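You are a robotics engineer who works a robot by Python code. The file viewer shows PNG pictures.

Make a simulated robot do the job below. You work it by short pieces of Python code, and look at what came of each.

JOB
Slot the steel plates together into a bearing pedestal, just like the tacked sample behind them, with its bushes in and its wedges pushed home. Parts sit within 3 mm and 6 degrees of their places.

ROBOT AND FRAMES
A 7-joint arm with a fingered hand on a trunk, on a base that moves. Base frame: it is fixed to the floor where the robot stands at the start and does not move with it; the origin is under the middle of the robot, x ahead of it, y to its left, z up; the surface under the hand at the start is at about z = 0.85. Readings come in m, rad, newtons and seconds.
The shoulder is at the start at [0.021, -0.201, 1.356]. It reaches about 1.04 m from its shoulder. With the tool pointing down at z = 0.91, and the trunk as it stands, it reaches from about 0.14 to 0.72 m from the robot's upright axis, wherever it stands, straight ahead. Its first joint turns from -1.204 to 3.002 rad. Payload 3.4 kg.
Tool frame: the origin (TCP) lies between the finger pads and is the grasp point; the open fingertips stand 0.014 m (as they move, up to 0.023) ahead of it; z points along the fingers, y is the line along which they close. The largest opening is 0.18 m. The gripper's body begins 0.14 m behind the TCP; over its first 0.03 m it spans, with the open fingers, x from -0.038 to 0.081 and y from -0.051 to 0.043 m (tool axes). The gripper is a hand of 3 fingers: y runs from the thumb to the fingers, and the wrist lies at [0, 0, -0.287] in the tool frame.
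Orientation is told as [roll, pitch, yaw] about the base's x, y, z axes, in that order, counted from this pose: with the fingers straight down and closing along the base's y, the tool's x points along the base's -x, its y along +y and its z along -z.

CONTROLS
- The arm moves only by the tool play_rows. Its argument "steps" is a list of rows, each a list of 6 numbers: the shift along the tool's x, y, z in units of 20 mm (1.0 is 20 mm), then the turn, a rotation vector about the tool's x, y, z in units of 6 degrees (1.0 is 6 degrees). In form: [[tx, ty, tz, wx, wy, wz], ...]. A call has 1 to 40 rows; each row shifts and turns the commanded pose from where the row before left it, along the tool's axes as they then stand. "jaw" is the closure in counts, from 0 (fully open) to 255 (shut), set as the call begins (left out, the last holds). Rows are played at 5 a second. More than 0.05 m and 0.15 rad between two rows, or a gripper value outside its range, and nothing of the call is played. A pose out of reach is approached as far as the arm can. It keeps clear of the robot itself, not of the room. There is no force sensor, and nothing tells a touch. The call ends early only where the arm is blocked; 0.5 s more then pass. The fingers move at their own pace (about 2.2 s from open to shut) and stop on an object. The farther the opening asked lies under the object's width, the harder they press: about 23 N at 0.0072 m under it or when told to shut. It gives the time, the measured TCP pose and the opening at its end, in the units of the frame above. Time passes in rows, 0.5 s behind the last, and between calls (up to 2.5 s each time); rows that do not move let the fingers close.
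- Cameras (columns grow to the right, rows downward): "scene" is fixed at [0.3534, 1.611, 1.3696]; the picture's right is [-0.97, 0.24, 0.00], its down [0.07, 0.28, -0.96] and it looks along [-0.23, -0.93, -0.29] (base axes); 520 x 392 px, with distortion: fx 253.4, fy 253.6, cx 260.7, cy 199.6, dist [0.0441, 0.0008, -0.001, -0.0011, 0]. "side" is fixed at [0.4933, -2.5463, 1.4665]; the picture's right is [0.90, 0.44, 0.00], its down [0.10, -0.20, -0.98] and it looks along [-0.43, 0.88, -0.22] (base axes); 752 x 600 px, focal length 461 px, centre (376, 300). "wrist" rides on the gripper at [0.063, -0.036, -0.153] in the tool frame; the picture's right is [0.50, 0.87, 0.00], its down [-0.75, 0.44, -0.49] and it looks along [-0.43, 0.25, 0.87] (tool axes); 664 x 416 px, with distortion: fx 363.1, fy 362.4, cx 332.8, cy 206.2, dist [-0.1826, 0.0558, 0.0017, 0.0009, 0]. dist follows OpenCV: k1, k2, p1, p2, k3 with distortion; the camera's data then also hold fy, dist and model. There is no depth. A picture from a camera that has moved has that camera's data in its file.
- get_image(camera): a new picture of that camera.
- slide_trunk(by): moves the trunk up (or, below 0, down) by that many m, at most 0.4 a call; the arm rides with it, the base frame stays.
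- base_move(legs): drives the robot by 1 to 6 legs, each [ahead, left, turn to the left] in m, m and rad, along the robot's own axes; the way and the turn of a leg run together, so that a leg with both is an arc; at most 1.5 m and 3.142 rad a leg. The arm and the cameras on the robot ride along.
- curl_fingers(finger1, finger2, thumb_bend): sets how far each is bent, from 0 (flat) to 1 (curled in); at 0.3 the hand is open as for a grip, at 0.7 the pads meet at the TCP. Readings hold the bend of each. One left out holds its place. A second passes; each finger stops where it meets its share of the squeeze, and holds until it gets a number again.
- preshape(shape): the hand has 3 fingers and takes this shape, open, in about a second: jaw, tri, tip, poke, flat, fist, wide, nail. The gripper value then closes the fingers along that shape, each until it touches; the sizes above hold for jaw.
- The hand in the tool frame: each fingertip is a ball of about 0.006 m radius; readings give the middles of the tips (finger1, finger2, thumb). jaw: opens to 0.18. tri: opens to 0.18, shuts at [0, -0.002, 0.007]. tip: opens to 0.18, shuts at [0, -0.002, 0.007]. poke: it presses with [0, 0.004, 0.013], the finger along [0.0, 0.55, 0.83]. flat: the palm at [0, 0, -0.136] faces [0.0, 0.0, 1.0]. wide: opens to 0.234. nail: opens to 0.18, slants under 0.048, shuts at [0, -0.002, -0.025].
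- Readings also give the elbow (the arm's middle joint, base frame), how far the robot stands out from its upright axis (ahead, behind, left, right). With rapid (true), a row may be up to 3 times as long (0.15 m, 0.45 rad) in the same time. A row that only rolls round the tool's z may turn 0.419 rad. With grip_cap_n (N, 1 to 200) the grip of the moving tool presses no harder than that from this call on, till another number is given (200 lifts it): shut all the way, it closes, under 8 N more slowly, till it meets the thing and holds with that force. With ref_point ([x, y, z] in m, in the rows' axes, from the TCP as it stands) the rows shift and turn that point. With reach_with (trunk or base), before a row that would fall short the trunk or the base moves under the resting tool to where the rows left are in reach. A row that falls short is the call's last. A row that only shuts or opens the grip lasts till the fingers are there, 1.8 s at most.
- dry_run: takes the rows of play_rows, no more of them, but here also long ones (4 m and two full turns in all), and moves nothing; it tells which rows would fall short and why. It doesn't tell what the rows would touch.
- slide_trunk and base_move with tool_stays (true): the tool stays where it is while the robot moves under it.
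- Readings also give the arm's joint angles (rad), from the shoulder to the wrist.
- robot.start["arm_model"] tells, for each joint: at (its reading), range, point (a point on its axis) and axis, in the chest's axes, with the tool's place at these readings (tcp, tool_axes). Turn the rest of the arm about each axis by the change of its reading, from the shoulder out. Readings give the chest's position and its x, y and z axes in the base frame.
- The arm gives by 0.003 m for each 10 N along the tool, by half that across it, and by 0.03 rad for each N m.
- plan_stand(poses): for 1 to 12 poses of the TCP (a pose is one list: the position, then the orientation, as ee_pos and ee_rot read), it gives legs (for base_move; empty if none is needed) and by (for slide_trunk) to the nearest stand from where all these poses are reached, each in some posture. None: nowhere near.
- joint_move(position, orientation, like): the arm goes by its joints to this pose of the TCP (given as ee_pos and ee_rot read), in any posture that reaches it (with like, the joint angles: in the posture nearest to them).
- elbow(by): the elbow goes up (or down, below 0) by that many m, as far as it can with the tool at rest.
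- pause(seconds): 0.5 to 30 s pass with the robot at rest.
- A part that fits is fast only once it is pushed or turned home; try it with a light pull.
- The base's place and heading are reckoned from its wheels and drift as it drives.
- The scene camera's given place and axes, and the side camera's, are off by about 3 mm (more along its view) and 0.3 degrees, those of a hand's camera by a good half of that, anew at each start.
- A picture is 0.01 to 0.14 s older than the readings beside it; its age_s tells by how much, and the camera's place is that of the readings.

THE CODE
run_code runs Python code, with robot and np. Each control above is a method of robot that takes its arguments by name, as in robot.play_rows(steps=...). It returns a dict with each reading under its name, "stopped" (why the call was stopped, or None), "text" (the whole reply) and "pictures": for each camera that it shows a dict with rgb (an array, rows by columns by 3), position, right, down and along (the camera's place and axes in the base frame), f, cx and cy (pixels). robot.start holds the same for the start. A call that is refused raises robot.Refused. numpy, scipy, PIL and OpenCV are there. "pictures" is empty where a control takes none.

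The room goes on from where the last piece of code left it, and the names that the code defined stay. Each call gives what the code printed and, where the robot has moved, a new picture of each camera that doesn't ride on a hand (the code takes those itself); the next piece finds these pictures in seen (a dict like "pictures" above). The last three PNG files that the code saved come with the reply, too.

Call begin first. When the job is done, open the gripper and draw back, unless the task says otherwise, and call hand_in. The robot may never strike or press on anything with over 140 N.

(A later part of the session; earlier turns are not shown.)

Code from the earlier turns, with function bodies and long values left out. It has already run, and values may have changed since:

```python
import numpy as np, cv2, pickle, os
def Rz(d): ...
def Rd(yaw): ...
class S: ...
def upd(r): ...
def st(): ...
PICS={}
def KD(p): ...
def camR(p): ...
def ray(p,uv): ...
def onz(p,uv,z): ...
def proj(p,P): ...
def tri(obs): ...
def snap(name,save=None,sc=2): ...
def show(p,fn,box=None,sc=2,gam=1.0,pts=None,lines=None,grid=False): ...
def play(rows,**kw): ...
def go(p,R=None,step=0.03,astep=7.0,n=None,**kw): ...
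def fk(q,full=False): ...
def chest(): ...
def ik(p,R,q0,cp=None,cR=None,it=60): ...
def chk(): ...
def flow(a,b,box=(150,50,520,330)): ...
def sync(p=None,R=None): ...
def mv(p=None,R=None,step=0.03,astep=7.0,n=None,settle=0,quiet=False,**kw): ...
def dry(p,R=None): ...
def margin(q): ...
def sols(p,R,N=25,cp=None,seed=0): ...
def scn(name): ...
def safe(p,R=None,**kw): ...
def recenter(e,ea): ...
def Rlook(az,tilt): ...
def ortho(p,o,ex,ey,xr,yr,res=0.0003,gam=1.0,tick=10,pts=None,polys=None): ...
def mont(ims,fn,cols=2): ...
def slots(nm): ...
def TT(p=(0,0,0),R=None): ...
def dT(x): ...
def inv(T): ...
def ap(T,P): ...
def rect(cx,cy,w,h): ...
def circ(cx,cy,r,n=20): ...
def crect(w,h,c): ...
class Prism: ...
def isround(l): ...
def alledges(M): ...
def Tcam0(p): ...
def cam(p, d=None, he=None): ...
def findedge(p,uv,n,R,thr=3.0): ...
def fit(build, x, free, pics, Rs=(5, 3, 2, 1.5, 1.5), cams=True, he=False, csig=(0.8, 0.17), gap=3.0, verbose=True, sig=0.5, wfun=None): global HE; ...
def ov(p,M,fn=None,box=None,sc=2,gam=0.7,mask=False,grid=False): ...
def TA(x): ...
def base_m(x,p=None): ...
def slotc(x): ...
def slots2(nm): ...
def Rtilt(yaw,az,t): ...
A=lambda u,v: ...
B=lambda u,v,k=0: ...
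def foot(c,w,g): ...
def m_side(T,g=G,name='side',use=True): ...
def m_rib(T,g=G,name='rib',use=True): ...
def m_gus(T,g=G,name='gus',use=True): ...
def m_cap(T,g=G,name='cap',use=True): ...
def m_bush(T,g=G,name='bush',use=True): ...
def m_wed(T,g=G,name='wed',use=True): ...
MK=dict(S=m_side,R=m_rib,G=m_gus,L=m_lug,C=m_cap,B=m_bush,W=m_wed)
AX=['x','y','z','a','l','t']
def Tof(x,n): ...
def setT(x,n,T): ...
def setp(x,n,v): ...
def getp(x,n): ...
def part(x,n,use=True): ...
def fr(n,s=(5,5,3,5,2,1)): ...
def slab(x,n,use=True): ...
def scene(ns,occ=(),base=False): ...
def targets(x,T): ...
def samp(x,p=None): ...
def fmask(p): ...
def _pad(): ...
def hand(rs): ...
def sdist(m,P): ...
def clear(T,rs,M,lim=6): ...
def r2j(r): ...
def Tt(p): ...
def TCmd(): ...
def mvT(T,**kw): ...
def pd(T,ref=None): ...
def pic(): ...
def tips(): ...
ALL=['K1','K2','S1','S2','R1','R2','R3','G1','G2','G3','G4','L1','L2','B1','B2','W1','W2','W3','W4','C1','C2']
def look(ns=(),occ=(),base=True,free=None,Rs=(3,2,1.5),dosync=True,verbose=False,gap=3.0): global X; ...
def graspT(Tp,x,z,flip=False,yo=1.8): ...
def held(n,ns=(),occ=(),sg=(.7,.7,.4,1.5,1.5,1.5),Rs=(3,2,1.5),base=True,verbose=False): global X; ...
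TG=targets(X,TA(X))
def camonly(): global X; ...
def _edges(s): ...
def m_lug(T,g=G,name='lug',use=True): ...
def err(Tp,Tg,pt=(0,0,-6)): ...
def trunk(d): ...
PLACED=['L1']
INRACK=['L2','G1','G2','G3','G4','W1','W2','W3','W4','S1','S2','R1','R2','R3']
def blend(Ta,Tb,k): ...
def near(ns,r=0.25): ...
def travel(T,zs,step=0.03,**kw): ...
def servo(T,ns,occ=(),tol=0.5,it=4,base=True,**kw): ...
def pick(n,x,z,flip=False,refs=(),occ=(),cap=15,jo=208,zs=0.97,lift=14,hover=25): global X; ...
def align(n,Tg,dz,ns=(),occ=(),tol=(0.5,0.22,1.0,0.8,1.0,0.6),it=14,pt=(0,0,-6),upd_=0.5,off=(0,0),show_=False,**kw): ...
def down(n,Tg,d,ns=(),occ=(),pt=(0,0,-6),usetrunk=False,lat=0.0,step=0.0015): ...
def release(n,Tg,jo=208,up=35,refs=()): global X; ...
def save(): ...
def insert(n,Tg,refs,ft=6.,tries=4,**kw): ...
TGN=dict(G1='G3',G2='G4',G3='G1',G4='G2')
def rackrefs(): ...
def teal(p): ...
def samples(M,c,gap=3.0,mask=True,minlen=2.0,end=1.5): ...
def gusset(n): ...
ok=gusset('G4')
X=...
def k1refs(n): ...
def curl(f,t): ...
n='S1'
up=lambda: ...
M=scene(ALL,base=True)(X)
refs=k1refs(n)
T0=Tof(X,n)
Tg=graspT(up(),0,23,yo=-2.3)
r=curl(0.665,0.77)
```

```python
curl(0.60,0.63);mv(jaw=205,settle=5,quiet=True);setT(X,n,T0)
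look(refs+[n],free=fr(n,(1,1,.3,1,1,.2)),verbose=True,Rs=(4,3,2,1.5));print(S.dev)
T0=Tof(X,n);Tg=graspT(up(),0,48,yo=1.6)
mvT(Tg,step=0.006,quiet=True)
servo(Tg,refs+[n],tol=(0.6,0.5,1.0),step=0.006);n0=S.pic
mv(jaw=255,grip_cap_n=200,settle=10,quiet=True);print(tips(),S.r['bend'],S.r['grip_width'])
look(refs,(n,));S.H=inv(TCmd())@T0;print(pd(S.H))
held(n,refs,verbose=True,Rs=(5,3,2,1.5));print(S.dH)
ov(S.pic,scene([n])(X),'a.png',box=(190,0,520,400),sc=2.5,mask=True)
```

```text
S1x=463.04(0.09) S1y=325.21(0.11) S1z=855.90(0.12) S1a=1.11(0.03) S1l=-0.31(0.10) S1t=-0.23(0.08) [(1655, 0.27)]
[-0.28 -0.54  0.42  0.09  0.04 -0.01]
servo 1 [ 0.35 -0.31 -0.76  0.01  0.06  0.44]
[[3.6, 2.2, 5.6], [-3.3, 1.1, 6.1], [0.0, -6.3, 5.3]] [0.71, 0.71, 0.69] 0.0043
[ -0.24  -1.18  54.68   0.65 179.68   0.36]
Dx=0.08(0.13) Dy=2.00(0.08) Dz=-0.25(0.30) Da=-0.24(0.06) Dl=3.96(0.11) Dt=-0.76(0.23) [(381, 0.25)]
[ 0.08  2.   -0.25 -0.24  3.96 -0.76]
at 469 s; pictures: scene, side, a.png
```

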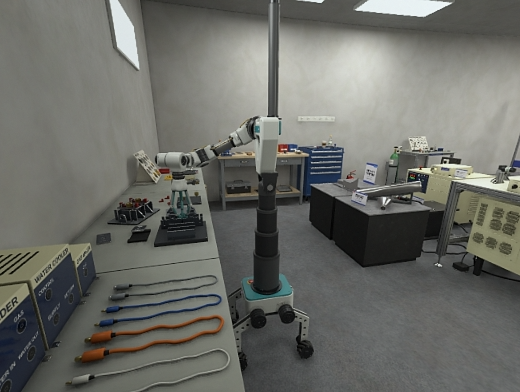

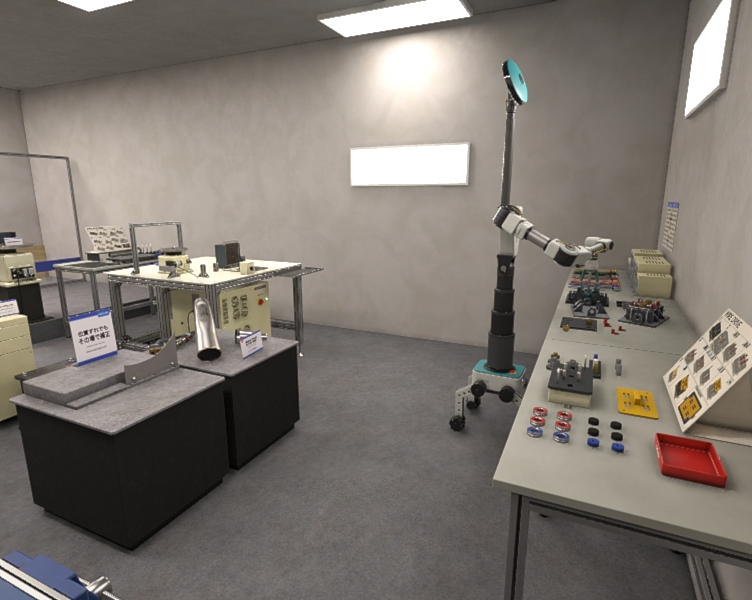

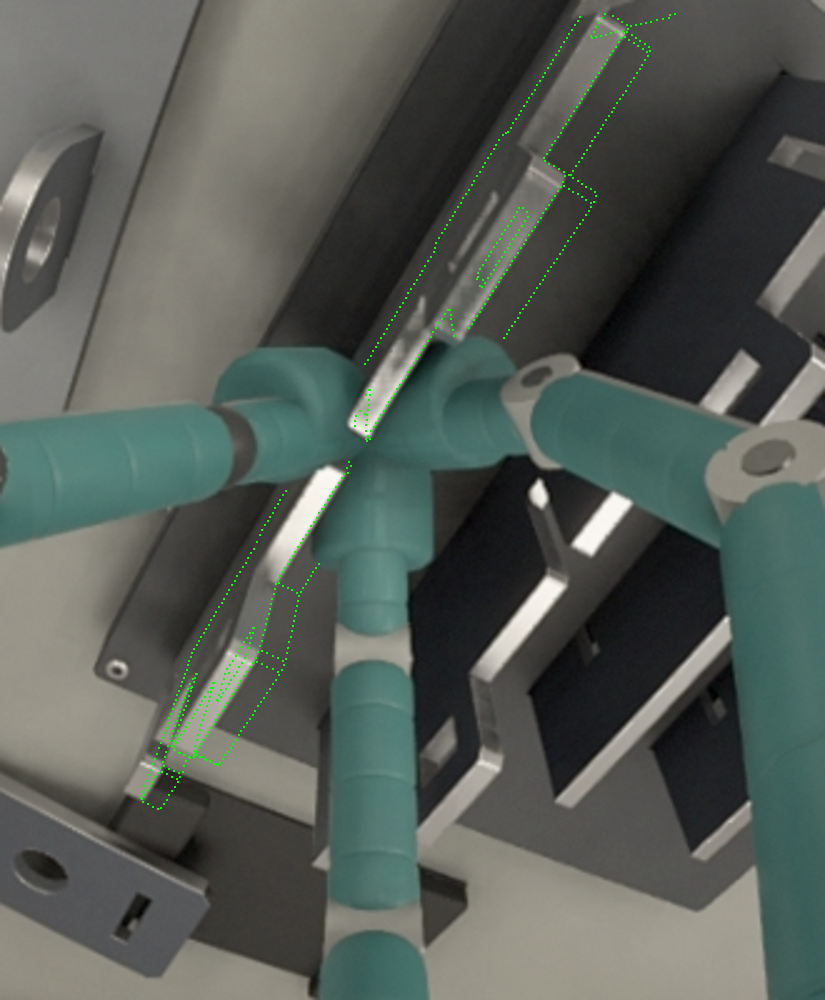

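```python
src='''
def gradmap(p):
    if 'gx' not in p:
        a=cv2.GaussianBlur(np.sqrt(p['rgb'].astype(np.float32).mean(2)/255)*255,(0,0),0.9)
        p['gx']=cv2.Sobel(a,cv2.CV_32F,1,0)/8;p['gy']=cv2.Sobel(a,cv2.CV_32F,0,1)/8
    return p['gx'],p['gy']
def coarse(nm,Mf,O,grid):
    """Mf(T)->prisms of the part for a world correction; grid: list of 4x4 world corrections"""
    p=PICS[nm];gx,gy=gradmap(p);c=cam(p);M=Mf
    idx,ss,uv,n,_=samples(M+O,c,2.0);E0,E1,_=alledges(M+O);P=E0[idx]+(E1[idx]-E0[idx])*ss[:,None]
    sc=[]
    for D in grid:
        q=proj(c,ap(D,P)).astype(np.float32)
        g=np.abs(cv2.remap(gx,q[None,:,0],q[None,:,1],cv2.INTER_LINEAR)[0]*n[:,0]+cv2.remap(gy,q[None,:,0],q[None,:,1],cv2.INTER_LINEAR)[0]*n[:,1])
        sc.append(np.sqrt(g).mean())
    return np.array(sc)
import itertools
def held(n,ns=(),occ=(),sg=(.7,.7,.4,1.5,1.5,1.5),Rs=(3,2,1.5),base=True,verbose=False,search=None,retake=True,gap=1.5):
    global X
    nm=pic() if retake else S.pic
    p=PICS[nm];setT(X,n,Tt(nm)@S.H)
    X=fit(scene(ns,tuple(occ)+(n,),base),X,{},[nm],Rs=(3,2,1.5),verbose=False,gap=4);S.st0=S.stats
    T=Tt(nm);S.dev=pd(T,TCmd());sync(T[:3,3],T[:3,:3])
    T0=T@S.H;x=dict(X);setp(x,'D',[0,0,0])
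    bs=scene((),tuple(ns)+tuple(occ),False);O=bs(X)+([Prism([crect(170,260,8)]+[l*1000 for l in base_m(X)[0].loops[1:]],-8,0,TA(X),'b',False)] if base else [])
    c=TT(T0[:3,:3].T@(T[:3,3]+T[:3,2]*0.0065-T0[:3,3]))
    f=lambda x:T0@c@Tof(x,'D')@inv(c)
    Tb=T0
    if search:
        ks=list(search);gs=list(itertools.product(*[search[k] for k in ks]));Ds=[]
        for v in gs:
            xx={'D'+k:0. for k in AX};xx.update({'D'+k:a for k,a in zip(ks,v)});Ds.append(f(xx)@inv(T0))
        sc=coarse(nm,MK[n[0]](T0,X,n),O,Ds);j=sc.argmax()
        x.update({'D'+k:float(a) for k,a in zip(ks,gs[j])});Rs=(2,1.5,1.5)
        if verbose:print('coarse',dict(zip(ks,np.round(gs[j],2))),sc[j].round(2),np.median(sc).round(2))
    x=fit(lambda x,p:MK[n[0]](f(x),X,n)+O,x,fr('D',sg),[nm],Rs=Rs,cams=False,gap=gap,verbose=verbose)
    S.dH=getp(x,'D').round(2);Tp=f(x);setT(X,n,Tp);S.Hnew=inv(T)@Tp
    return Tp
SRCH=dict(y=np.arange(-4,4.1,0.5),l=np.arange(-6,6.1,0.75),a=np.arange(-3,3.1,0.75))
'''
open('h10.py','w').write(src); exec(src)
held(n,refs,verbose=True,search=SRCH,retake=False,gap=2.5)
mv(jaw=205,settle=6,quiet=True);setT(X,n,T0)
look(refs+[n],free=fr(n,(1,1,.3,1,1,.2)),verbose=True,Rs=(3,2,1.5));print(S.dev)
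T0=Tof(X,n);Tg=graspT(up(),0,24,yo=1.8)
mvT(Tg,step=0.006,quiet=True)
servo(Tg,refs+[n],tol=(0.6,0.5,1.0),step=0.006);n0=S.pic
mv(jaw=255,grip_cap_n=200,settle=10,quiet=True);print(tips(),S.r['bend'],S.r['grip_width'])
look(refs,(n,));S.H=inv(TCmd())@T0;print(pd(S.H))
held(n,refs,verbose=True,search=SRCH,gap=2.5);print(S.dH)
ov(S.pic,scene([n])(X),'a.png',box=(190,0,520,400),sc=2.5,mask=True)
```

```text
coarse {'y': np.float64(-3.0), 'l': np.float64(3.75), 'a': np.float64(0.0)} 3.47 1.72
Dx=-0.19(0.07) Dy=-2.91(0.06) Dz=0.05(0.16) Da=0.04(0.04) Dl=4.25(0.11) Dt=-0.04(0.12) [(429, 0.22)]
S1x=462.92(0.19) S1y=324.95(0.26) S1z=855.96(0.24) S1a=1.13(0.07) S1l=-0.08(0.21) S1t=-0.26(0.16) [(1335, 0.28)]
[-0.27  0.25 -0.14 -0.08 -0.01 -0.02]
servo 0 [ 0.5   0.3   0.75 -0.1   0.13 -0.08]
[[2.1, 3.5, 6.7], [-3.6, 4.1, 6.6], [0.2, -7.8, 6.1]] [0.71, 0.7, 0.68] 0.0035
[ -0.65  -2.37  28.71  -0.07 179.61   0.33]
coarse {'y': np.float64(0.5), 'l': np.float64(0.0), 'a': np.float64(0.0)} 3.75 1.78
Dx=-0.07(0.07) Dy=0.80(0.07) Dz=-0.17(0.11) Da=-0.23(0.03) Dl=0.38(0.08) Dt=-0.01(0.08) [(553, 0.22)]
[-0.07  0.8  -0.17 -0.23  0.38 -0.01]
at 477 s; pictures: scene, side, a.png
```

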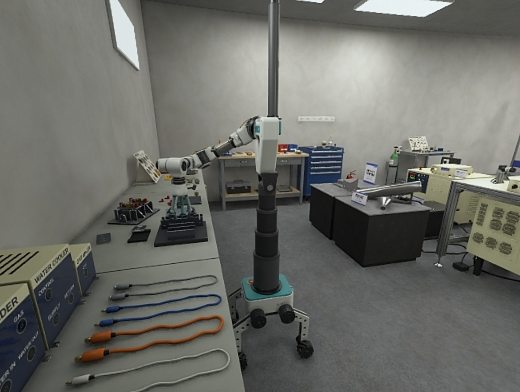

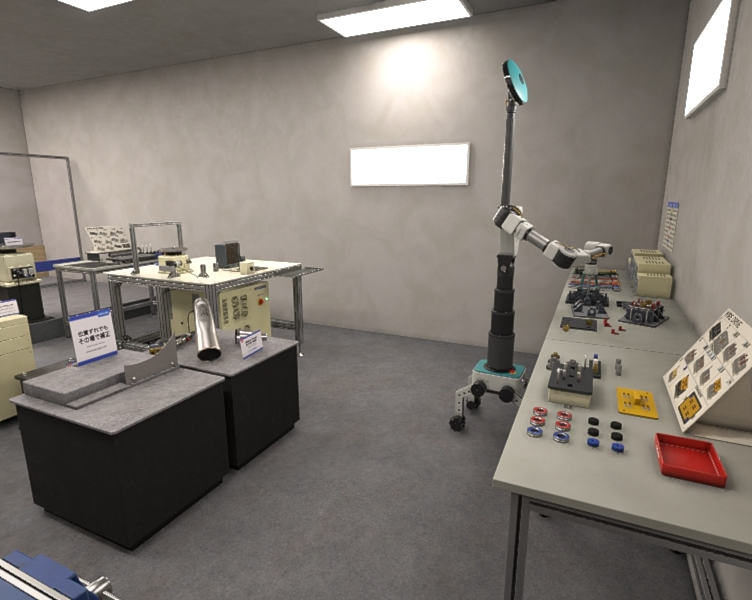

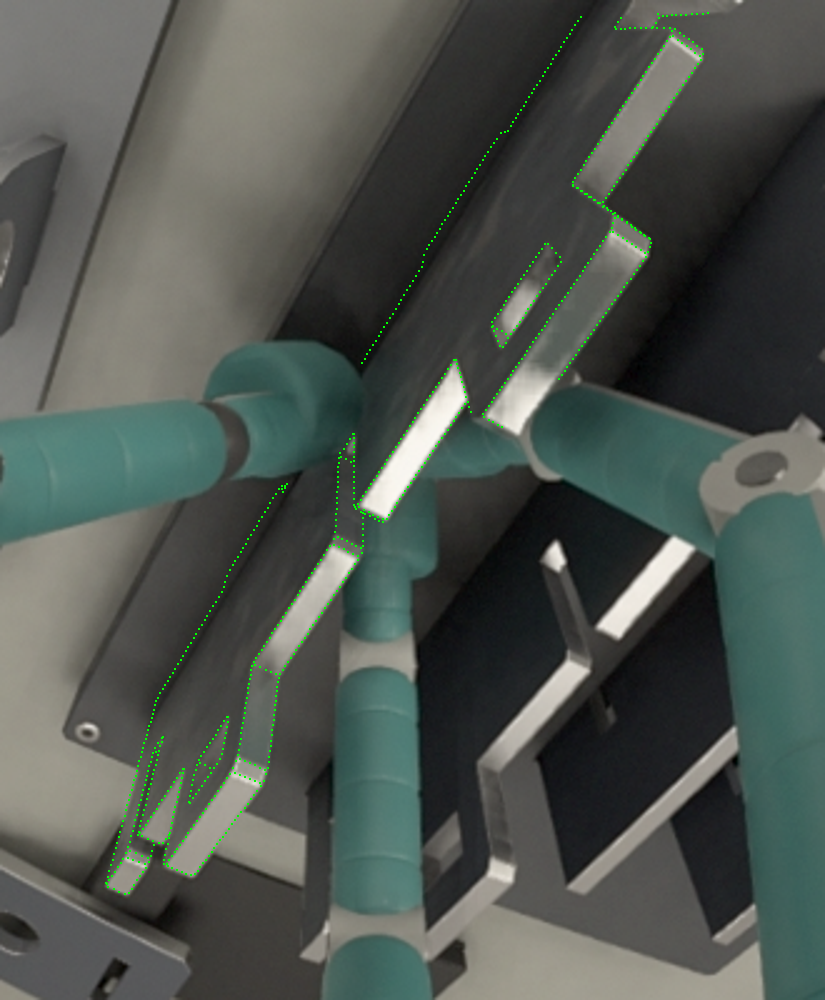

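```python
S.H=S.Hnew
for d in (6,6,8,8):
    mv(S.cp+[0,0,d/1000],step=0.002,settle=2,quiet=True)
    Tp=held(n,refs,search=SRCH,gap=2.5,sg=(1,1,1,2,2,2));print(d,'dH',S.dH,pd(Tp,T0),S.stats,tips());S.H=S.Hnew
    if np.abs(S.dH).max()>2.5:break
upd(robot.pause(seconds=3))
Tp=held(n,refs,gap=2.5,sg=(1,1,1,2,2,2));print('after pause dH',S.dH);S.H=S.Hnew
ov(S.pic,scene([n])(X),'a.png',box=(190,0,520,400),sc=2.2,mask=True)
```

```text
6 dH [-0.01 -0.02 -0.15 -0.1  -0.7   0.02] [ 0.49  0.56  6.56 -0.37 -0.01 -0.32] [(557, 0.22)] [[2.1, 3.5, 6.7], [-3.6, 4.1, 6.6], [0.2, -7.8, 6.1]]
6 dH [-0.01  0.05  0.01  0.13  0.03  0.14] [ 0.9   0.3  12.89 -0.32  0.11 -0.18] [(622, 0.23)] [[2.1, 3.5, 6.7], [-3.6, 4.1, 6.6], [0.2, -7.8, 6.1]]
8 dH [ 0.03 -0.04 -0.1  -0.39 -0.31 -0.18] [ 0.61 -0.3  20.21 -0.65 -0.04 -0.54] [(664, 0.22)] [[2.1, 3.5, 6.7], [-3.6, 4.1, 6.6], [0.2, -7.8, 6.1]]
8 dH [ 0.03 -0.02 -0.09 -0.11 -0.08 -0.07] [ 0.94  0.18 28.67 -0.74 -0.11 -0.65] [(658, 0.25)] [[2.1, 3.5, 6.7], [-3.6, 4.1, 6.6], [0.2, -7.8, 6.1]]
after pause dH [ 0.01 -0.01  0.01 -0.   -0.    0.03]
at 485 s; pictures: scene, side, a.png
```

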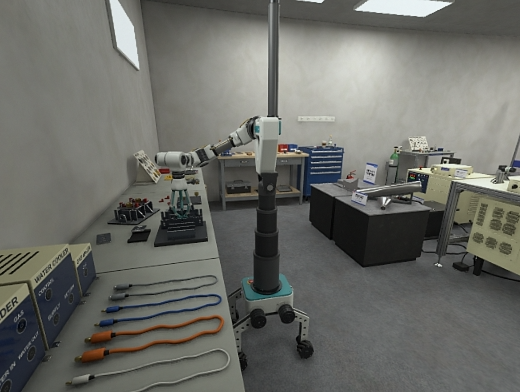

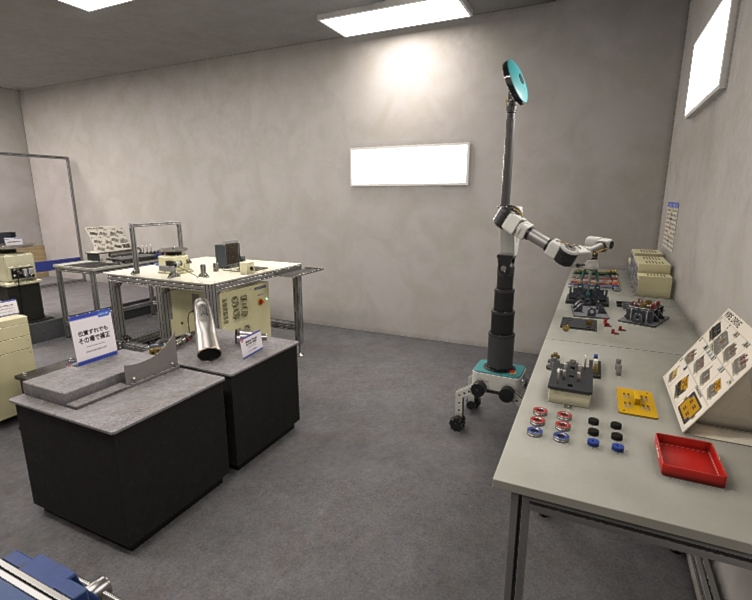

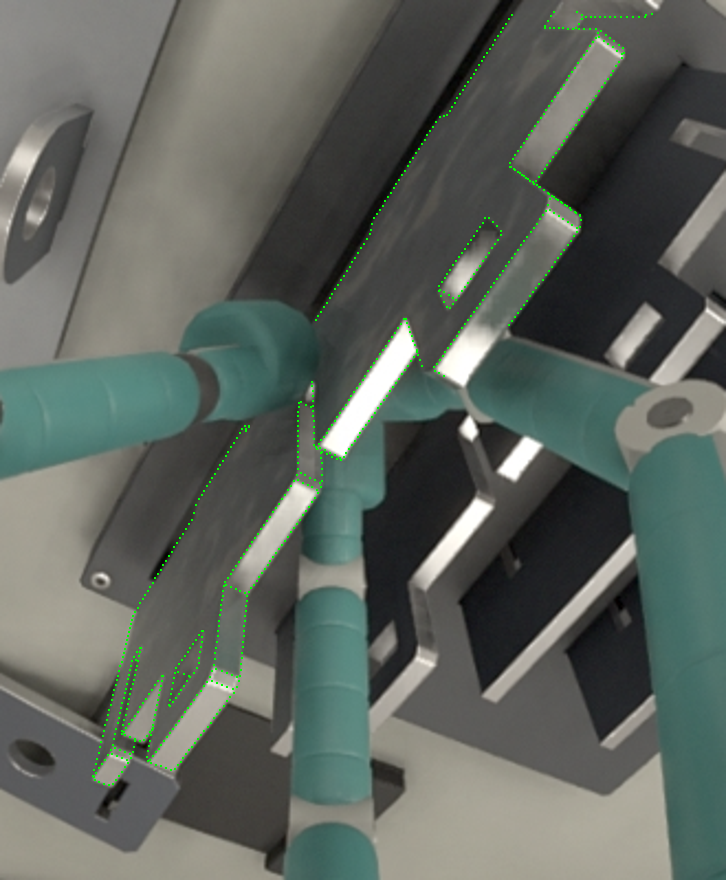

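```python
INRACK.remove('S1')
mv([S.cp[0],S.cp[1],0.99],step=0.008,quiet=True)
assert safe([0.475,0.14,0.99],step=0.015,quiet=True)
Tg=TG['S1']
T=Tg@TT((0,-0.003,0.085))@inv(S.H)
assert safe(T[:3,3],T[:3,:3],step=0.01,astep=3,settle=3,quiet=True)
Tp=held(n,PLACED,search=SRCH,gap=2.5,sg=(1,1,1,2,2,2),verbose=True);S.H=S.Hnew;print(err(Tp,Tg),S.st0)
mvT(Tg@TT((0,-0.003,0.060))@inv(S.H),step=0.006,settle=3,quiet=True)
Tp=held(n,PLACED,gap=2.5,verbose=True);S.H=S.Hnew;print(err(Tp,Tg),S.st0)
ov(S.pic,scene([n]+PLACED,base=True)(X),'a.png',box=(140,0,560,400),sc=2.4,mask=True)
```

```text
coarse {'y': np.float64(0.5), 'l': np.float64(0.0), 'a': np.float64(-0.75)} 3.14 1.62
Dx=0.01(0.07) Dy=0.10(0.04) Dz=0.07(0.11) Da=-0.62(0.03) Dl=-0.33(0.04) Dt=0.15(0.08) [(667, 0.16)]
[-0.14 -4.28 83.86 -0.84  0.33 -0.52] [(260, 0.19)]
Dx=-0.02(0.07) Dy=-0.01(0.04) Dz=0.00(0.11) Da=0.02(0.03) Dl=0.03(0.04) Dt=-0.11(0.08) [(668, 0.16)]
[ 0.08 -1.75 60.26  0.39 -0.32  0.06] [(261, 0.18)]
at 499 s; pictures: scene, side, a.png
```

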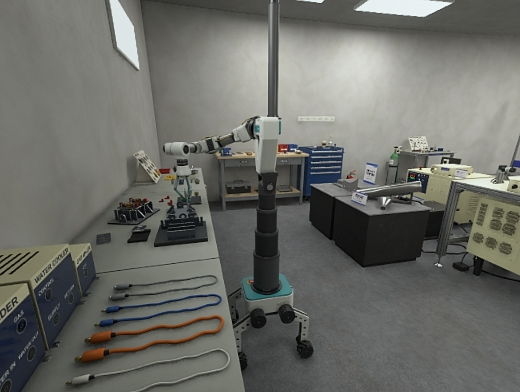

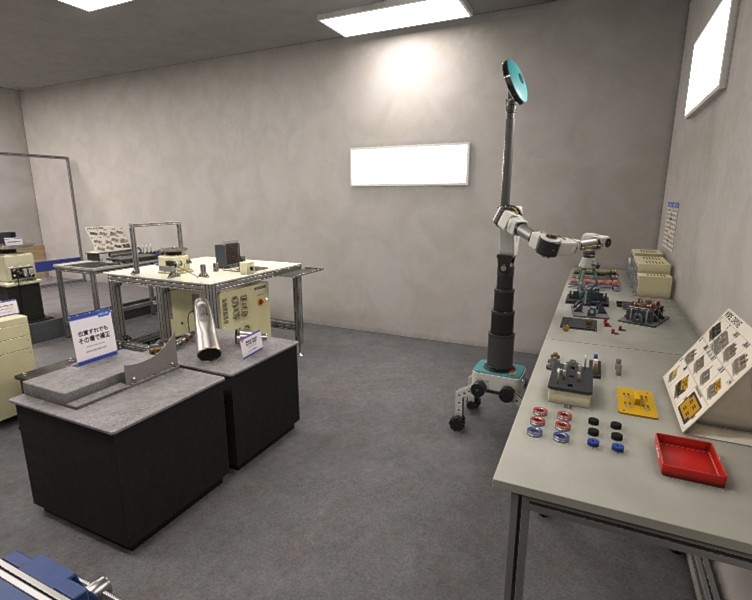

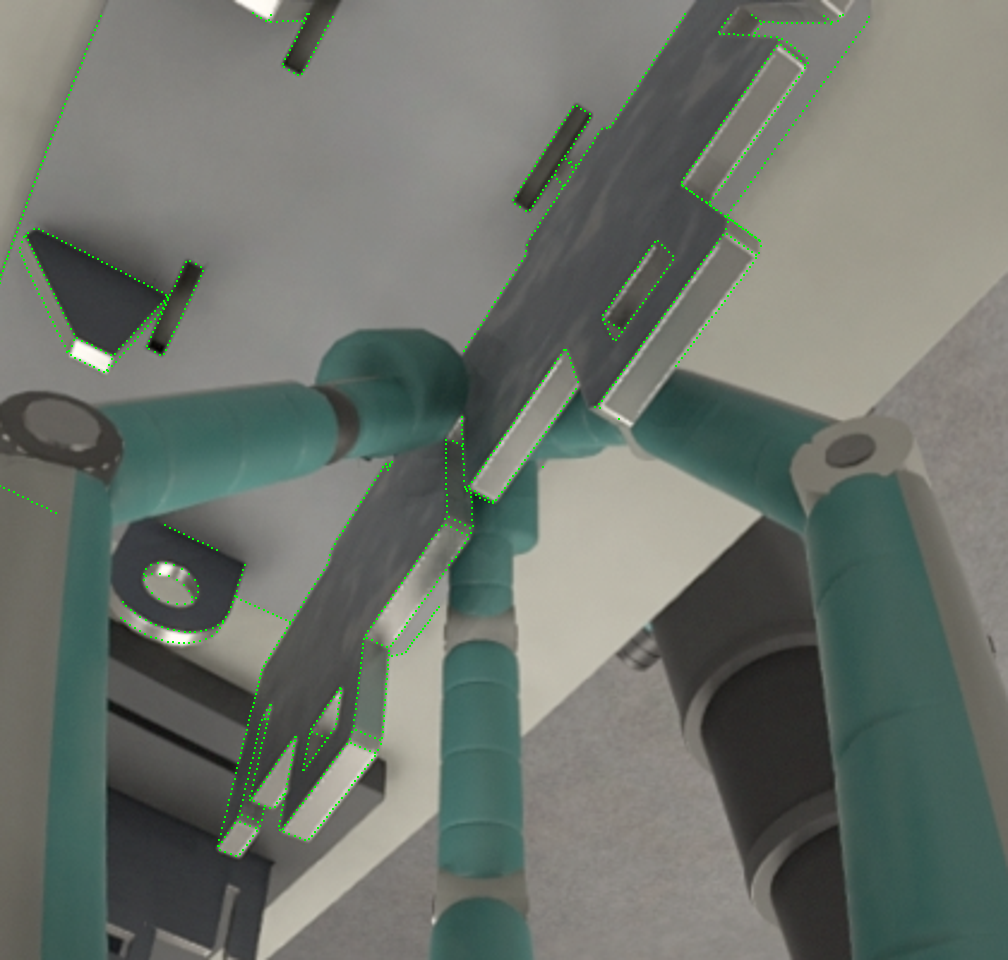

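```python
def lower(n,Tg,lst,**kw):
    for oy,dz in lst:
        mvT(Tg@TT((0,oy/1000,dz/1000))@inv(S.H),step=0.004,settle=3,quiet=True)
        Tp=held(n,PLACED,gap=2.5,**kw);print(oy,dz,err(Tp,Tg),'dH',S.dH,S.st0)
        if np.abs(S.dH).max()>1.0: return False
        S.H=S.Hnew
    return True
ok=lower(n,Tg,[(-3.5,57),(-3.5,38),(-3,12),(-1.2,8.5)])
if ok: ok=align(n,Tg,7.6,PLACED,tol=(0.6,0.25,0.9,0.8,0.4,0.28),gap=2.5,show_=True,it=16)
if ok: e=down(n,Tg,4.0,PLACED)
```

```text
-3.5 57 [-0.37 -3.81 57.06 -0.04 -0.23  0.04] dH [ 0.    0.02 -0.02  0.01 -0.01 -0.01] [(273, 0.23)]
-3.5 38 [-1.72 -4.48 38.22 -0.36  0.4   0.02] dH [ 0.04 -0.01 -0.06 -0.05 -0.06 -0.01] [(290, 0.2)]
-3 12 [ 2.03 -2.   11.95  0.58  0.07 -0.53] dH [ 0.01 -0.03  0.   -0.09 -0.06  0.04] [(330, 0.2)]
-1.2 8.5 [-0.32 -1.46  7.91  0.04 -0.37 -0.04] dH [-0.01  0.   -0.02 -0.02 -0.03 -0.12] [(339, 0.17)]
 al 0 [-0.46 -1.35  1.25 -0.25 -0.28 -0.08] dH [ 0.01  0.   -0.02 -0.02 -0.02  0.03]
 al 1 [-1.35 -0.06  0.38 -0.37  0.21  0.14] dH [ 0.05  0.04 -0.02 -0.19  0.06  0.09]
 al 2 [-0.31 -0.64 -0.46 -0.43  0.12  0.22] dH [ 0.01 -0.01 -0.03  0.01 -0.06 -0.02]
 al 3 [ 0.35  0.32 -0.26 -0.22  0.05 -0.11] dH [ 0.03  0.01 -0.04  0.17 -0.34  0.19]
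 al 4 [ 0.55  0.22  0.84  0.09 -0.13 -0.27] dH [ 0.03  0.02 -0.02 -0.07  0.17 -0.09]
 aligned 4 [ 0.55  0.22  0.84  0.09 -0.13 -0.27] dH [ 0.03  0.02 -0.02 -0.07  0.17 -0.09]
 down 4.0 [ 0.52 -0.26  3.71  0.78  0.4  -0.02] dH [-0.06  0.04  0.02  0.18  0.45  0.49] dev [-0.29 -0.92  0.72]
at 510 s; pictures: scene, side
```

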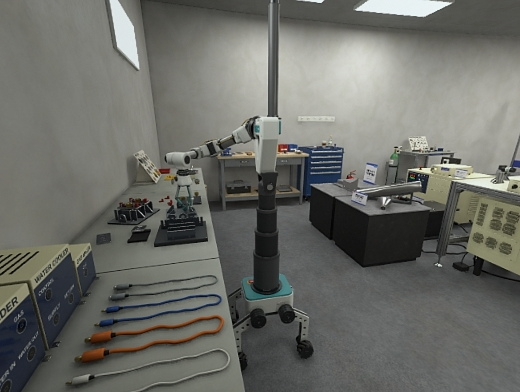

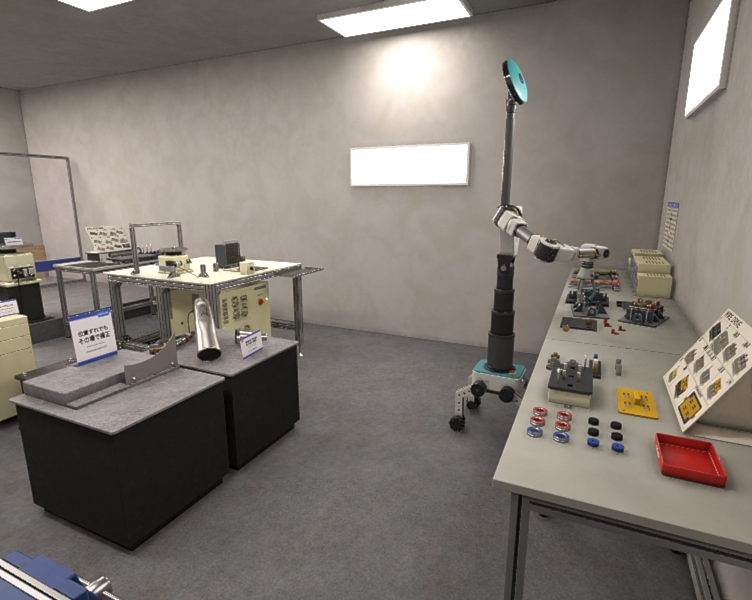

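```python
e=down(n,Tg,2.0,PLACED,lat=0.5)
if e[2]<2.8 and abs(e[4])<1:
    e=down(n,Tg,e[2]+0.8,PLACED,lat=0.5)
    if e[2]>0.2: e=down(n,Tg,1.2,PLACED)
    if e[2]<0.6:
        release(n,Tg,refs=PLACED,up=50,jo=205);save()
ov(S.pic,scene(PLACED,base=True)(X),'a.png',box=(140,0,560,400),sc=2,mask=True)
```

```text
down 2.0 [-0.16 -0.36  1.73  0.09  0.73 -0.19] dH [-0.1   0.02  0.    0.06  0.08  0.76] dev [ 0.06  0.03 -0.02]
 down 2.5300000000000002 [-0.07 -0.48  0.42 -0.26  0.08 -0.07] dH [-0.18  0.04  0.16  0.19 -0.23  0.11] dev [ 0.01 -0.14 -1.06]
 down 1.2 [-0.08 -0.49  0.44 -0.26  0.08 -0.08] dH [ 0.02  0.07  0.33  0.15 -0.24  0.16] dev [ 0.22 -0.   -1.05]
placed S1 [ 0.36 -0.27 -0.13 -0.08 -0.01 -0.07] [(932, 0.13), (785, 0.21)]
at 517 s; pictures: scene, side, a.png
```

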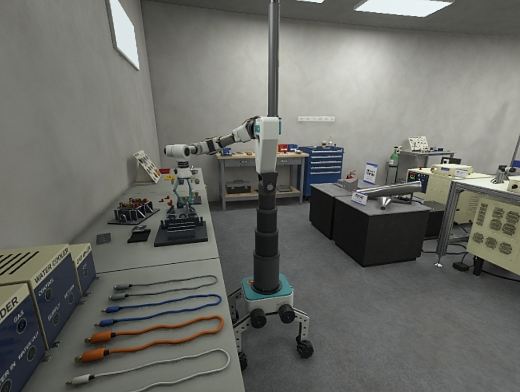

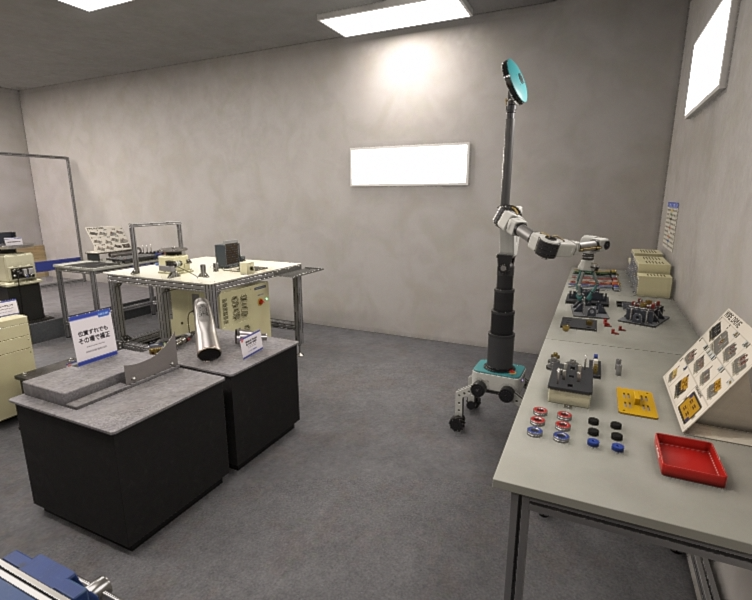

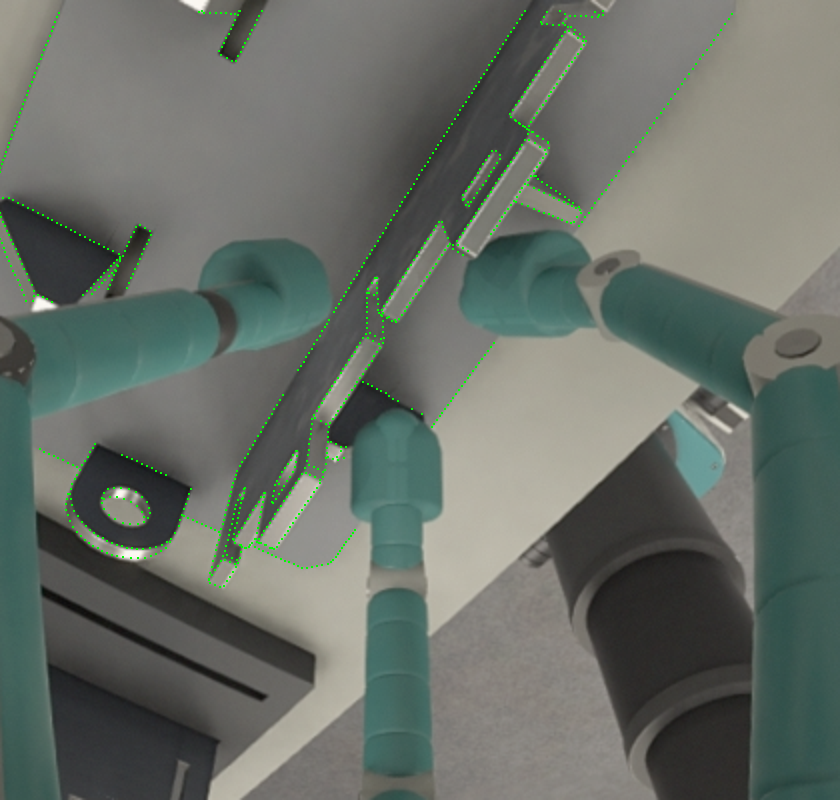

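```python
n='S2'
up=lambda:TT(Tof(X,n)[:3,3],Rz(X[n+'a']))
travel(TT((0,0,0.06))@graspT(up(),0,24,yo=1.6),0.985,jaw=208)
refs=k1refs(n)
look(refs+[n],free=fr(n,(1,1,.3,1,1,.2)),verbose=True);print(S.dev)
T0=Tof(X,n);Tg=graspT(up(),0,24,yo=1.6)
servo(TT((0,0,0.035))@Tg,refs+[n],tol=1.5,step=0.008)
servo(Tg,refs+[n],tol=(0.6,0.5,1.0),step=0.006)
mv(jaw=255,grip_cap_n=200,settle=10,quiet=True);print(tips(),S.r['bend'],S.r['grip_width'])
look(refs,(n,));S.H=inv(TCmd())@T0
held(n,refs,search=SRCH,gap=2.5);print(S.dH);S.H=S.Hnew
ok=np.abs(S.dH).max()<2
for d in (8,10,10):
    if not ok:break
    mv(S.cp+[0,0,d/1000],step=0.002,settle=2,quiet=True)
    Tp=held(n,refs,search=SRCH,gap=2.5,sg=(1,1,1,2,2,2));print(d,'dH',S.dH,pd(Tp,T0),S.stats);S.H=S.Hnew
    ok=np.abs(S.dH).max()<2.5
if ok:
    INRACK.remove(n)
    mv([S.cp[0],S.cp[1],1.0],step=0.008,quiet=True)
    assert safe([0.5,0.14,1.0],step=0.015,quiet=True)
    Tg=TG['S2'];T=Tg@TT((0,0.003,0.110))@inv(S.H)
    assert safe(T[:3,3],T[:3,:3],step=0.01,astep=3,settle=3,quiet=True)
    Tp=held(n,PLACED,search=SRCH,gap=2.5,sg=(1,1,1,2,2,2),verbose=True);S.H=S.Hnew;print(err(Tp,Tg),S.st0)
    ov(S.pic,scene([n]+PLACED,base=True)(X),'a.png',box=(140,0,560,400),sc=2,mask=True)
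```

```text
S2x=461.91(0.18) S2y=370.77(0.18) S2z=855.96(0.22) S2a=1.09(0.05) S2l=-0.24(0.15) S2t=-0.04(0.14) [(1139, 0.24)]
[ 1.95  1.08  0.08  0.39  0.26 -0.27]
servo 0 [-0.1   0.67 -0.06 -0.27  0.16  0.01]
servo 3 [-0.87 -0.3  -0.4   0.08  0.02 -0.01]
[[3.7, 4.9, 6.3], [-2.9, 6.0, 6.2], [-0.6, -6.2, 7.0]] [0.7, 0.7, 0.69] 0.0018
[ 0.03  0.46 -0.16 -0.03 -1.05 -0.08]
8 dH [-0.01  0.08 -0.29  0.15  0.47 -0.54] [ 0.13 -0.14  7.74 -0.55 -0.68  0.2 ] [(535, 0.19)]
10 dH [ 0.02  0.01  0.01  0.02  0.02 -0.1 ] [ 0.29  0.27 17.74 -0.54 -0.75  0.18] [(623, 0.19)]
10 dH [ 0.01 -0.12 -0.09  0.01 -0.19 -0.07] [-0.31 -0.26 28.55 -0.7  -0.85  0.19] [(617, 0.23)]
coarse {'y': np.float64(0.0), 'l': np.float64(0.0), 'a': np.float64(0.0)} 3.28 1.58
Dx=-0.15(0.09) Dy=0.23(0.04) Dz=0.17(0.14) Da=0.01(0.03) Dl=0.08(0.04) Dt=-0.16(0.09) [(637, 0.15)]
[  1.14   1.09 109.71   0.05  -0.34   0.04] [(412, 0.23)]
at 550 s; pictures: scene, side, a.png
```

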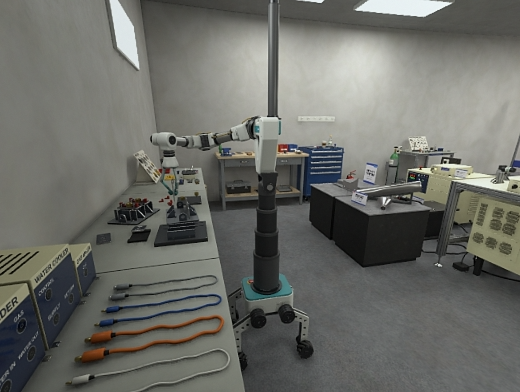

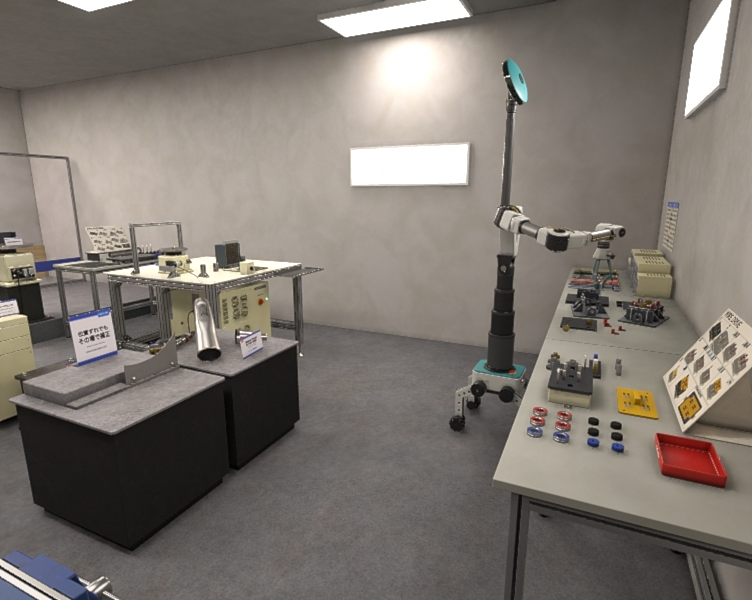

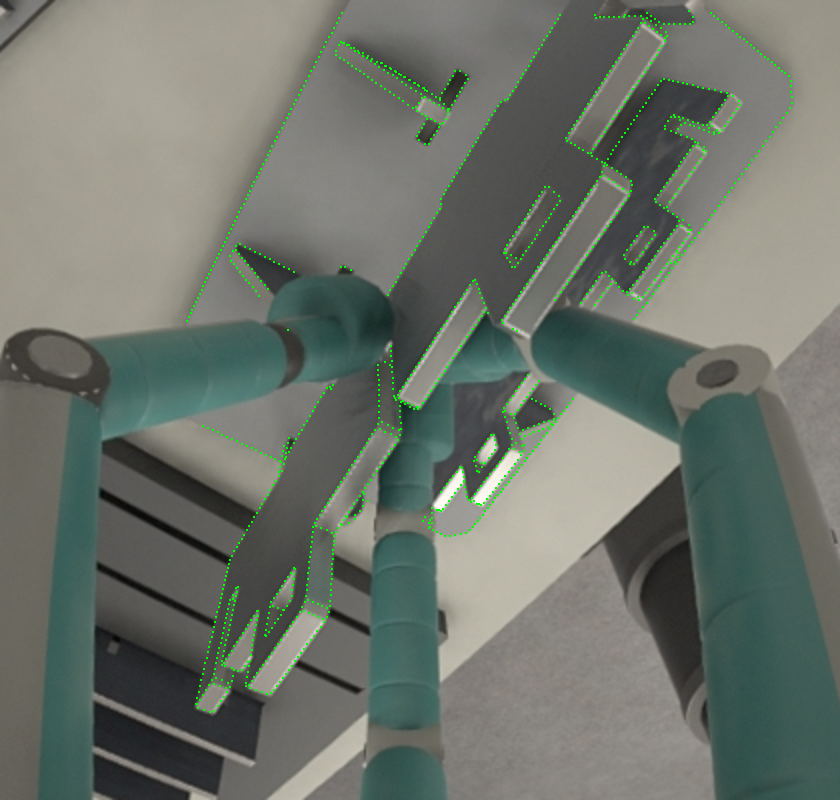

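```python
ok=lower(n,Tg,[(3.5,60),(3.5,38),(3,12),(1.2,8.5)])
if ok: ok=align(n,Tg,7.6,PLACED,tol=(0.6,0.25,0.9,0.8,0.4,0.28),gap=2.5,it=16)
if ok:
    e=down(n,Tg,4.0,PLACED)
    if e[2]>3.2 and abs(e[4])<1: e=down(n,Tg,2.0,PLACED,lat=0.5)
    if e[2]<=3.2 and abs(e[4])<1:
        e=down(n,Tg,e[2]+0.8,PLACED,lat=0.5)
        if e[2]>0.5: e=down(n,Tg,1.2,PLACED)
        if e[2]<0.7:
            release(n,Tg,refs=PLACED,up=55,jo=212);save()
ov(S.pic,scene(PLACED,base=True)(X),'a.png',box=(140,0,560,400),sc=2,mask=True)
```

```text
3.5 60 [-0.23  3.32 59.75  0.31 -0.05 -0.08] dH [ 0.06  0.02 -0.05 -0.06 -0.01 -0.11] [(468, 0.24)]
3.5 38 [ 0.14  3.28 37.78 -0.08 -0.01 -0.08] dH [ 0.03  0.02 -0.06 -0.01 -0.02 -0.06] [(557, 0.26)]
3 12 [-0.09  3.19 11.89 -0.08 -0.16 -0.1 ] dH [ 0.07  0.03 -0.1  -0.02 -0.   -0.14] [(607, 0.25)]
1.2 8.5 [ 0.57  1.31  7.84 -0.09 -0.19 -0.07] dH [-0.    0.01  0.01  0.01  0.   -0.04] [(613, 0.27)]
 aligned 4 [-0.13  0.17 -0.55  0.13 -0.07  0.  ] dH [ 0.02  0.01 -0.03  0.   -0.   -0.05]
 down 4.0 [ 0.22  0.09  4.13 -0.49 -0.18 -0.04] dH [ 0.   -0.01 -0.03 -0.04 -0.57 -0.15] dev [-0.28  0.29 -1.09]
 down 2.0 [ 0.38  0.23  1.93 -1.11  0.26 -0.06] dH [-0.02 -0.03 -0.02 -0.04 -1.21  0.35] dev [-0.48  0.69  0.23]
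 down 2.73 [ 0.45  0.28 -0.12 -0.33 -0.06 -0.08] dH [ 0.09  0.02  0.1  -0.07 -0.43  0.12] dev [-0.06  0.03 -0.58]
placed S2 [ 0.23  0.11  0.08 -0.17  0.03 -0.07] [(1455, 0.18), (1109, 0.21)]
at 570 s; pictures: scene, side, a.png
```

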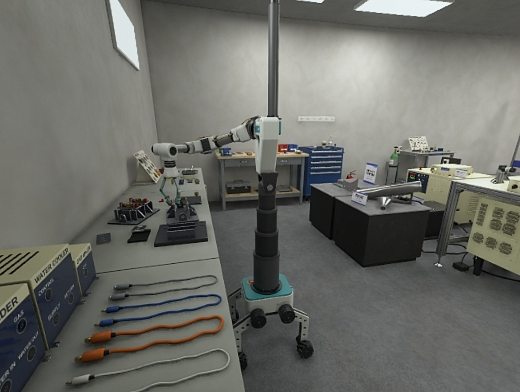

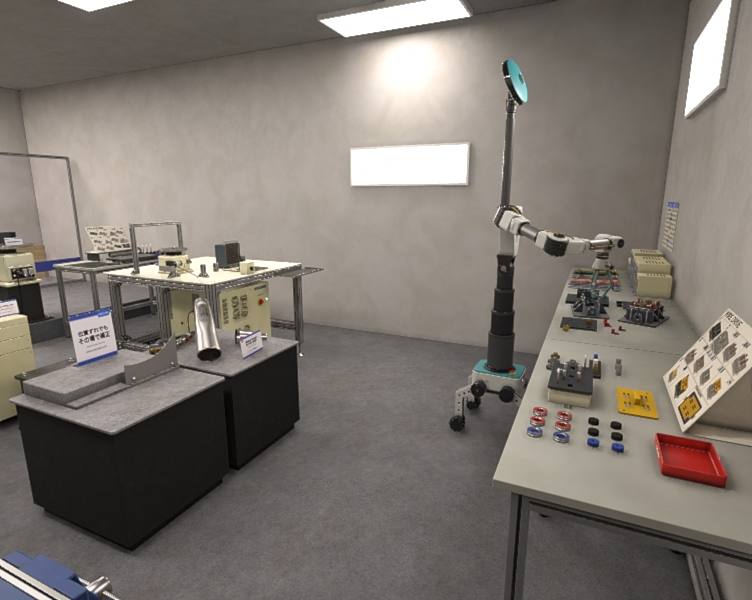

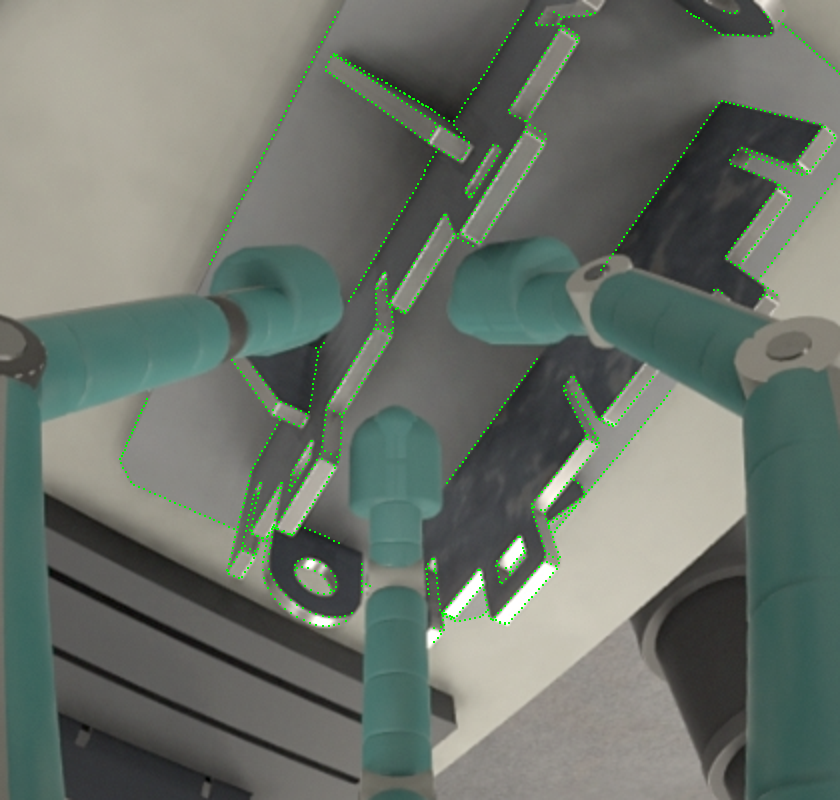

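```python
def pickrib(n):
    global X
    up=lambda:TT(Tof(X,n)[:3,3],Rz(X[n+'a']))
    travel(TT((0,0,0.035))@graspT(up(),0,-10,yo=1.6),0.985,jaw=208)
    refs=k1refs(n)
    look(refs+[n],free=fr(n,(1,1,.3,1,1,.2)),verbose=True)
    T0=Tof(X,n);Tg=graspT(up(),0,-10,yo=1.6)
    servo(Tg,refs+[n],tol=(0.8,0.5,1.0),step=0.006)
    mv(jaw=255,grip_cap_n=200,settle=10,quiet=True);print(tips(),S.r['grip_width'])
    look(refs,(n,));S.H=inv(TCmd())@T0
    held(n,refs,search=SRCH,gap=2.5);print(S.dH);S.H=S.Hnew
    ok=np.abs(S.dH).max()<2.5
    for d in (10,14):
        if not ok:break
        mv(S.cp+[0,0,d/1000],step=0.002,settle=2,quiet=True)
        Tp=held(n,refs,search=SRCH,gap=2.5,sg=(1,1,1,2,2,2));print(d,'dH',S.dH,pd(Tp,T0),S.stats);S.H=S.Hnew
        ok=np.abs(S.dH).max()<2.5
    if ok: INRACK.remove(n)
    return ok
n='R1';TGN.update(R1='R2',R2='R1',R3='R3');Tg=TG[TGN[n]]
if pickrib(n):
    travel(Tg@TT((0,0,0.095))@inv(S.H),1.02,step=0.02)
    mv(settle=2,quiet=True)
    Tp=held(n,PLACED,search=SRCH,gap=2,sg=(1,1,1,2,2,2),verbose=True);S.H=S.Hnew;print(err(Tp,Tg,(0,0,-58)),S.st0)
    print(fit(scene([n],PLACED),X,{'RH':2,'rd':2},[S.pic],Rs=(2,1.5),cams=False,gap=1.5)['RH'])
    ov(S.pic,scene([n]+PLACED,base=True)(X),'a.png',box=(200,0,500,320),sc=3,mask=True)
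```

```text
R1x=460.99(0.20) R1y=416.27(0.11) R1z=907.64(0.29) R1a=1.25(0.09) R1l=-0.32(0.38) R1t=0.04(0.19) [(772, 0.34)]
servo 0 [ 0.29  0.06 -0.21  0.1  -0.16 -0.04]
[[3.3, 2.7, 7.1], [-3.6, 3.4, 7.0], [-0.1, -8.3, 5.6]] 0.0032
[ 0.19 -0.07 -0.15 -0.12 -0.78 -0.14]
10 dH [ 0.08  0.16 -0.79 -0.34 -0.58 -0.39] [ 0.2   0.83  9.45 -1.33 -0.53 -0.48] [(253, 0.26)]
14 dH [ 0.04  0.15 -0.53 -0.22 -0.12 -0.34] [-0.36  0.77 23.13 -1.42 -0.89 -0.78] [(285, 0.25)]
coarse {'y': np.float64(0.0), 'l': np.float64(-0.75), 'a': np.float64(0.0)} 4.37 1.85
Dx=0.01(0.12) Dy=0.14(0.14) Dz=-0.13(0.54) Da=-0.34(0.08) Dl=-0.52(0.11) Dt=-0.17(0.28) [(362, 0.32)]
[ 0.28 -0.64 96.63 -0.71 -0.09 -0.35] [(588, 0.2)]
RH=57.94(0.36) rd=28.20(0.76) [(488, 0.35)]
57.93639399389302
at 591 s; pictures: scene, side, a.png
```

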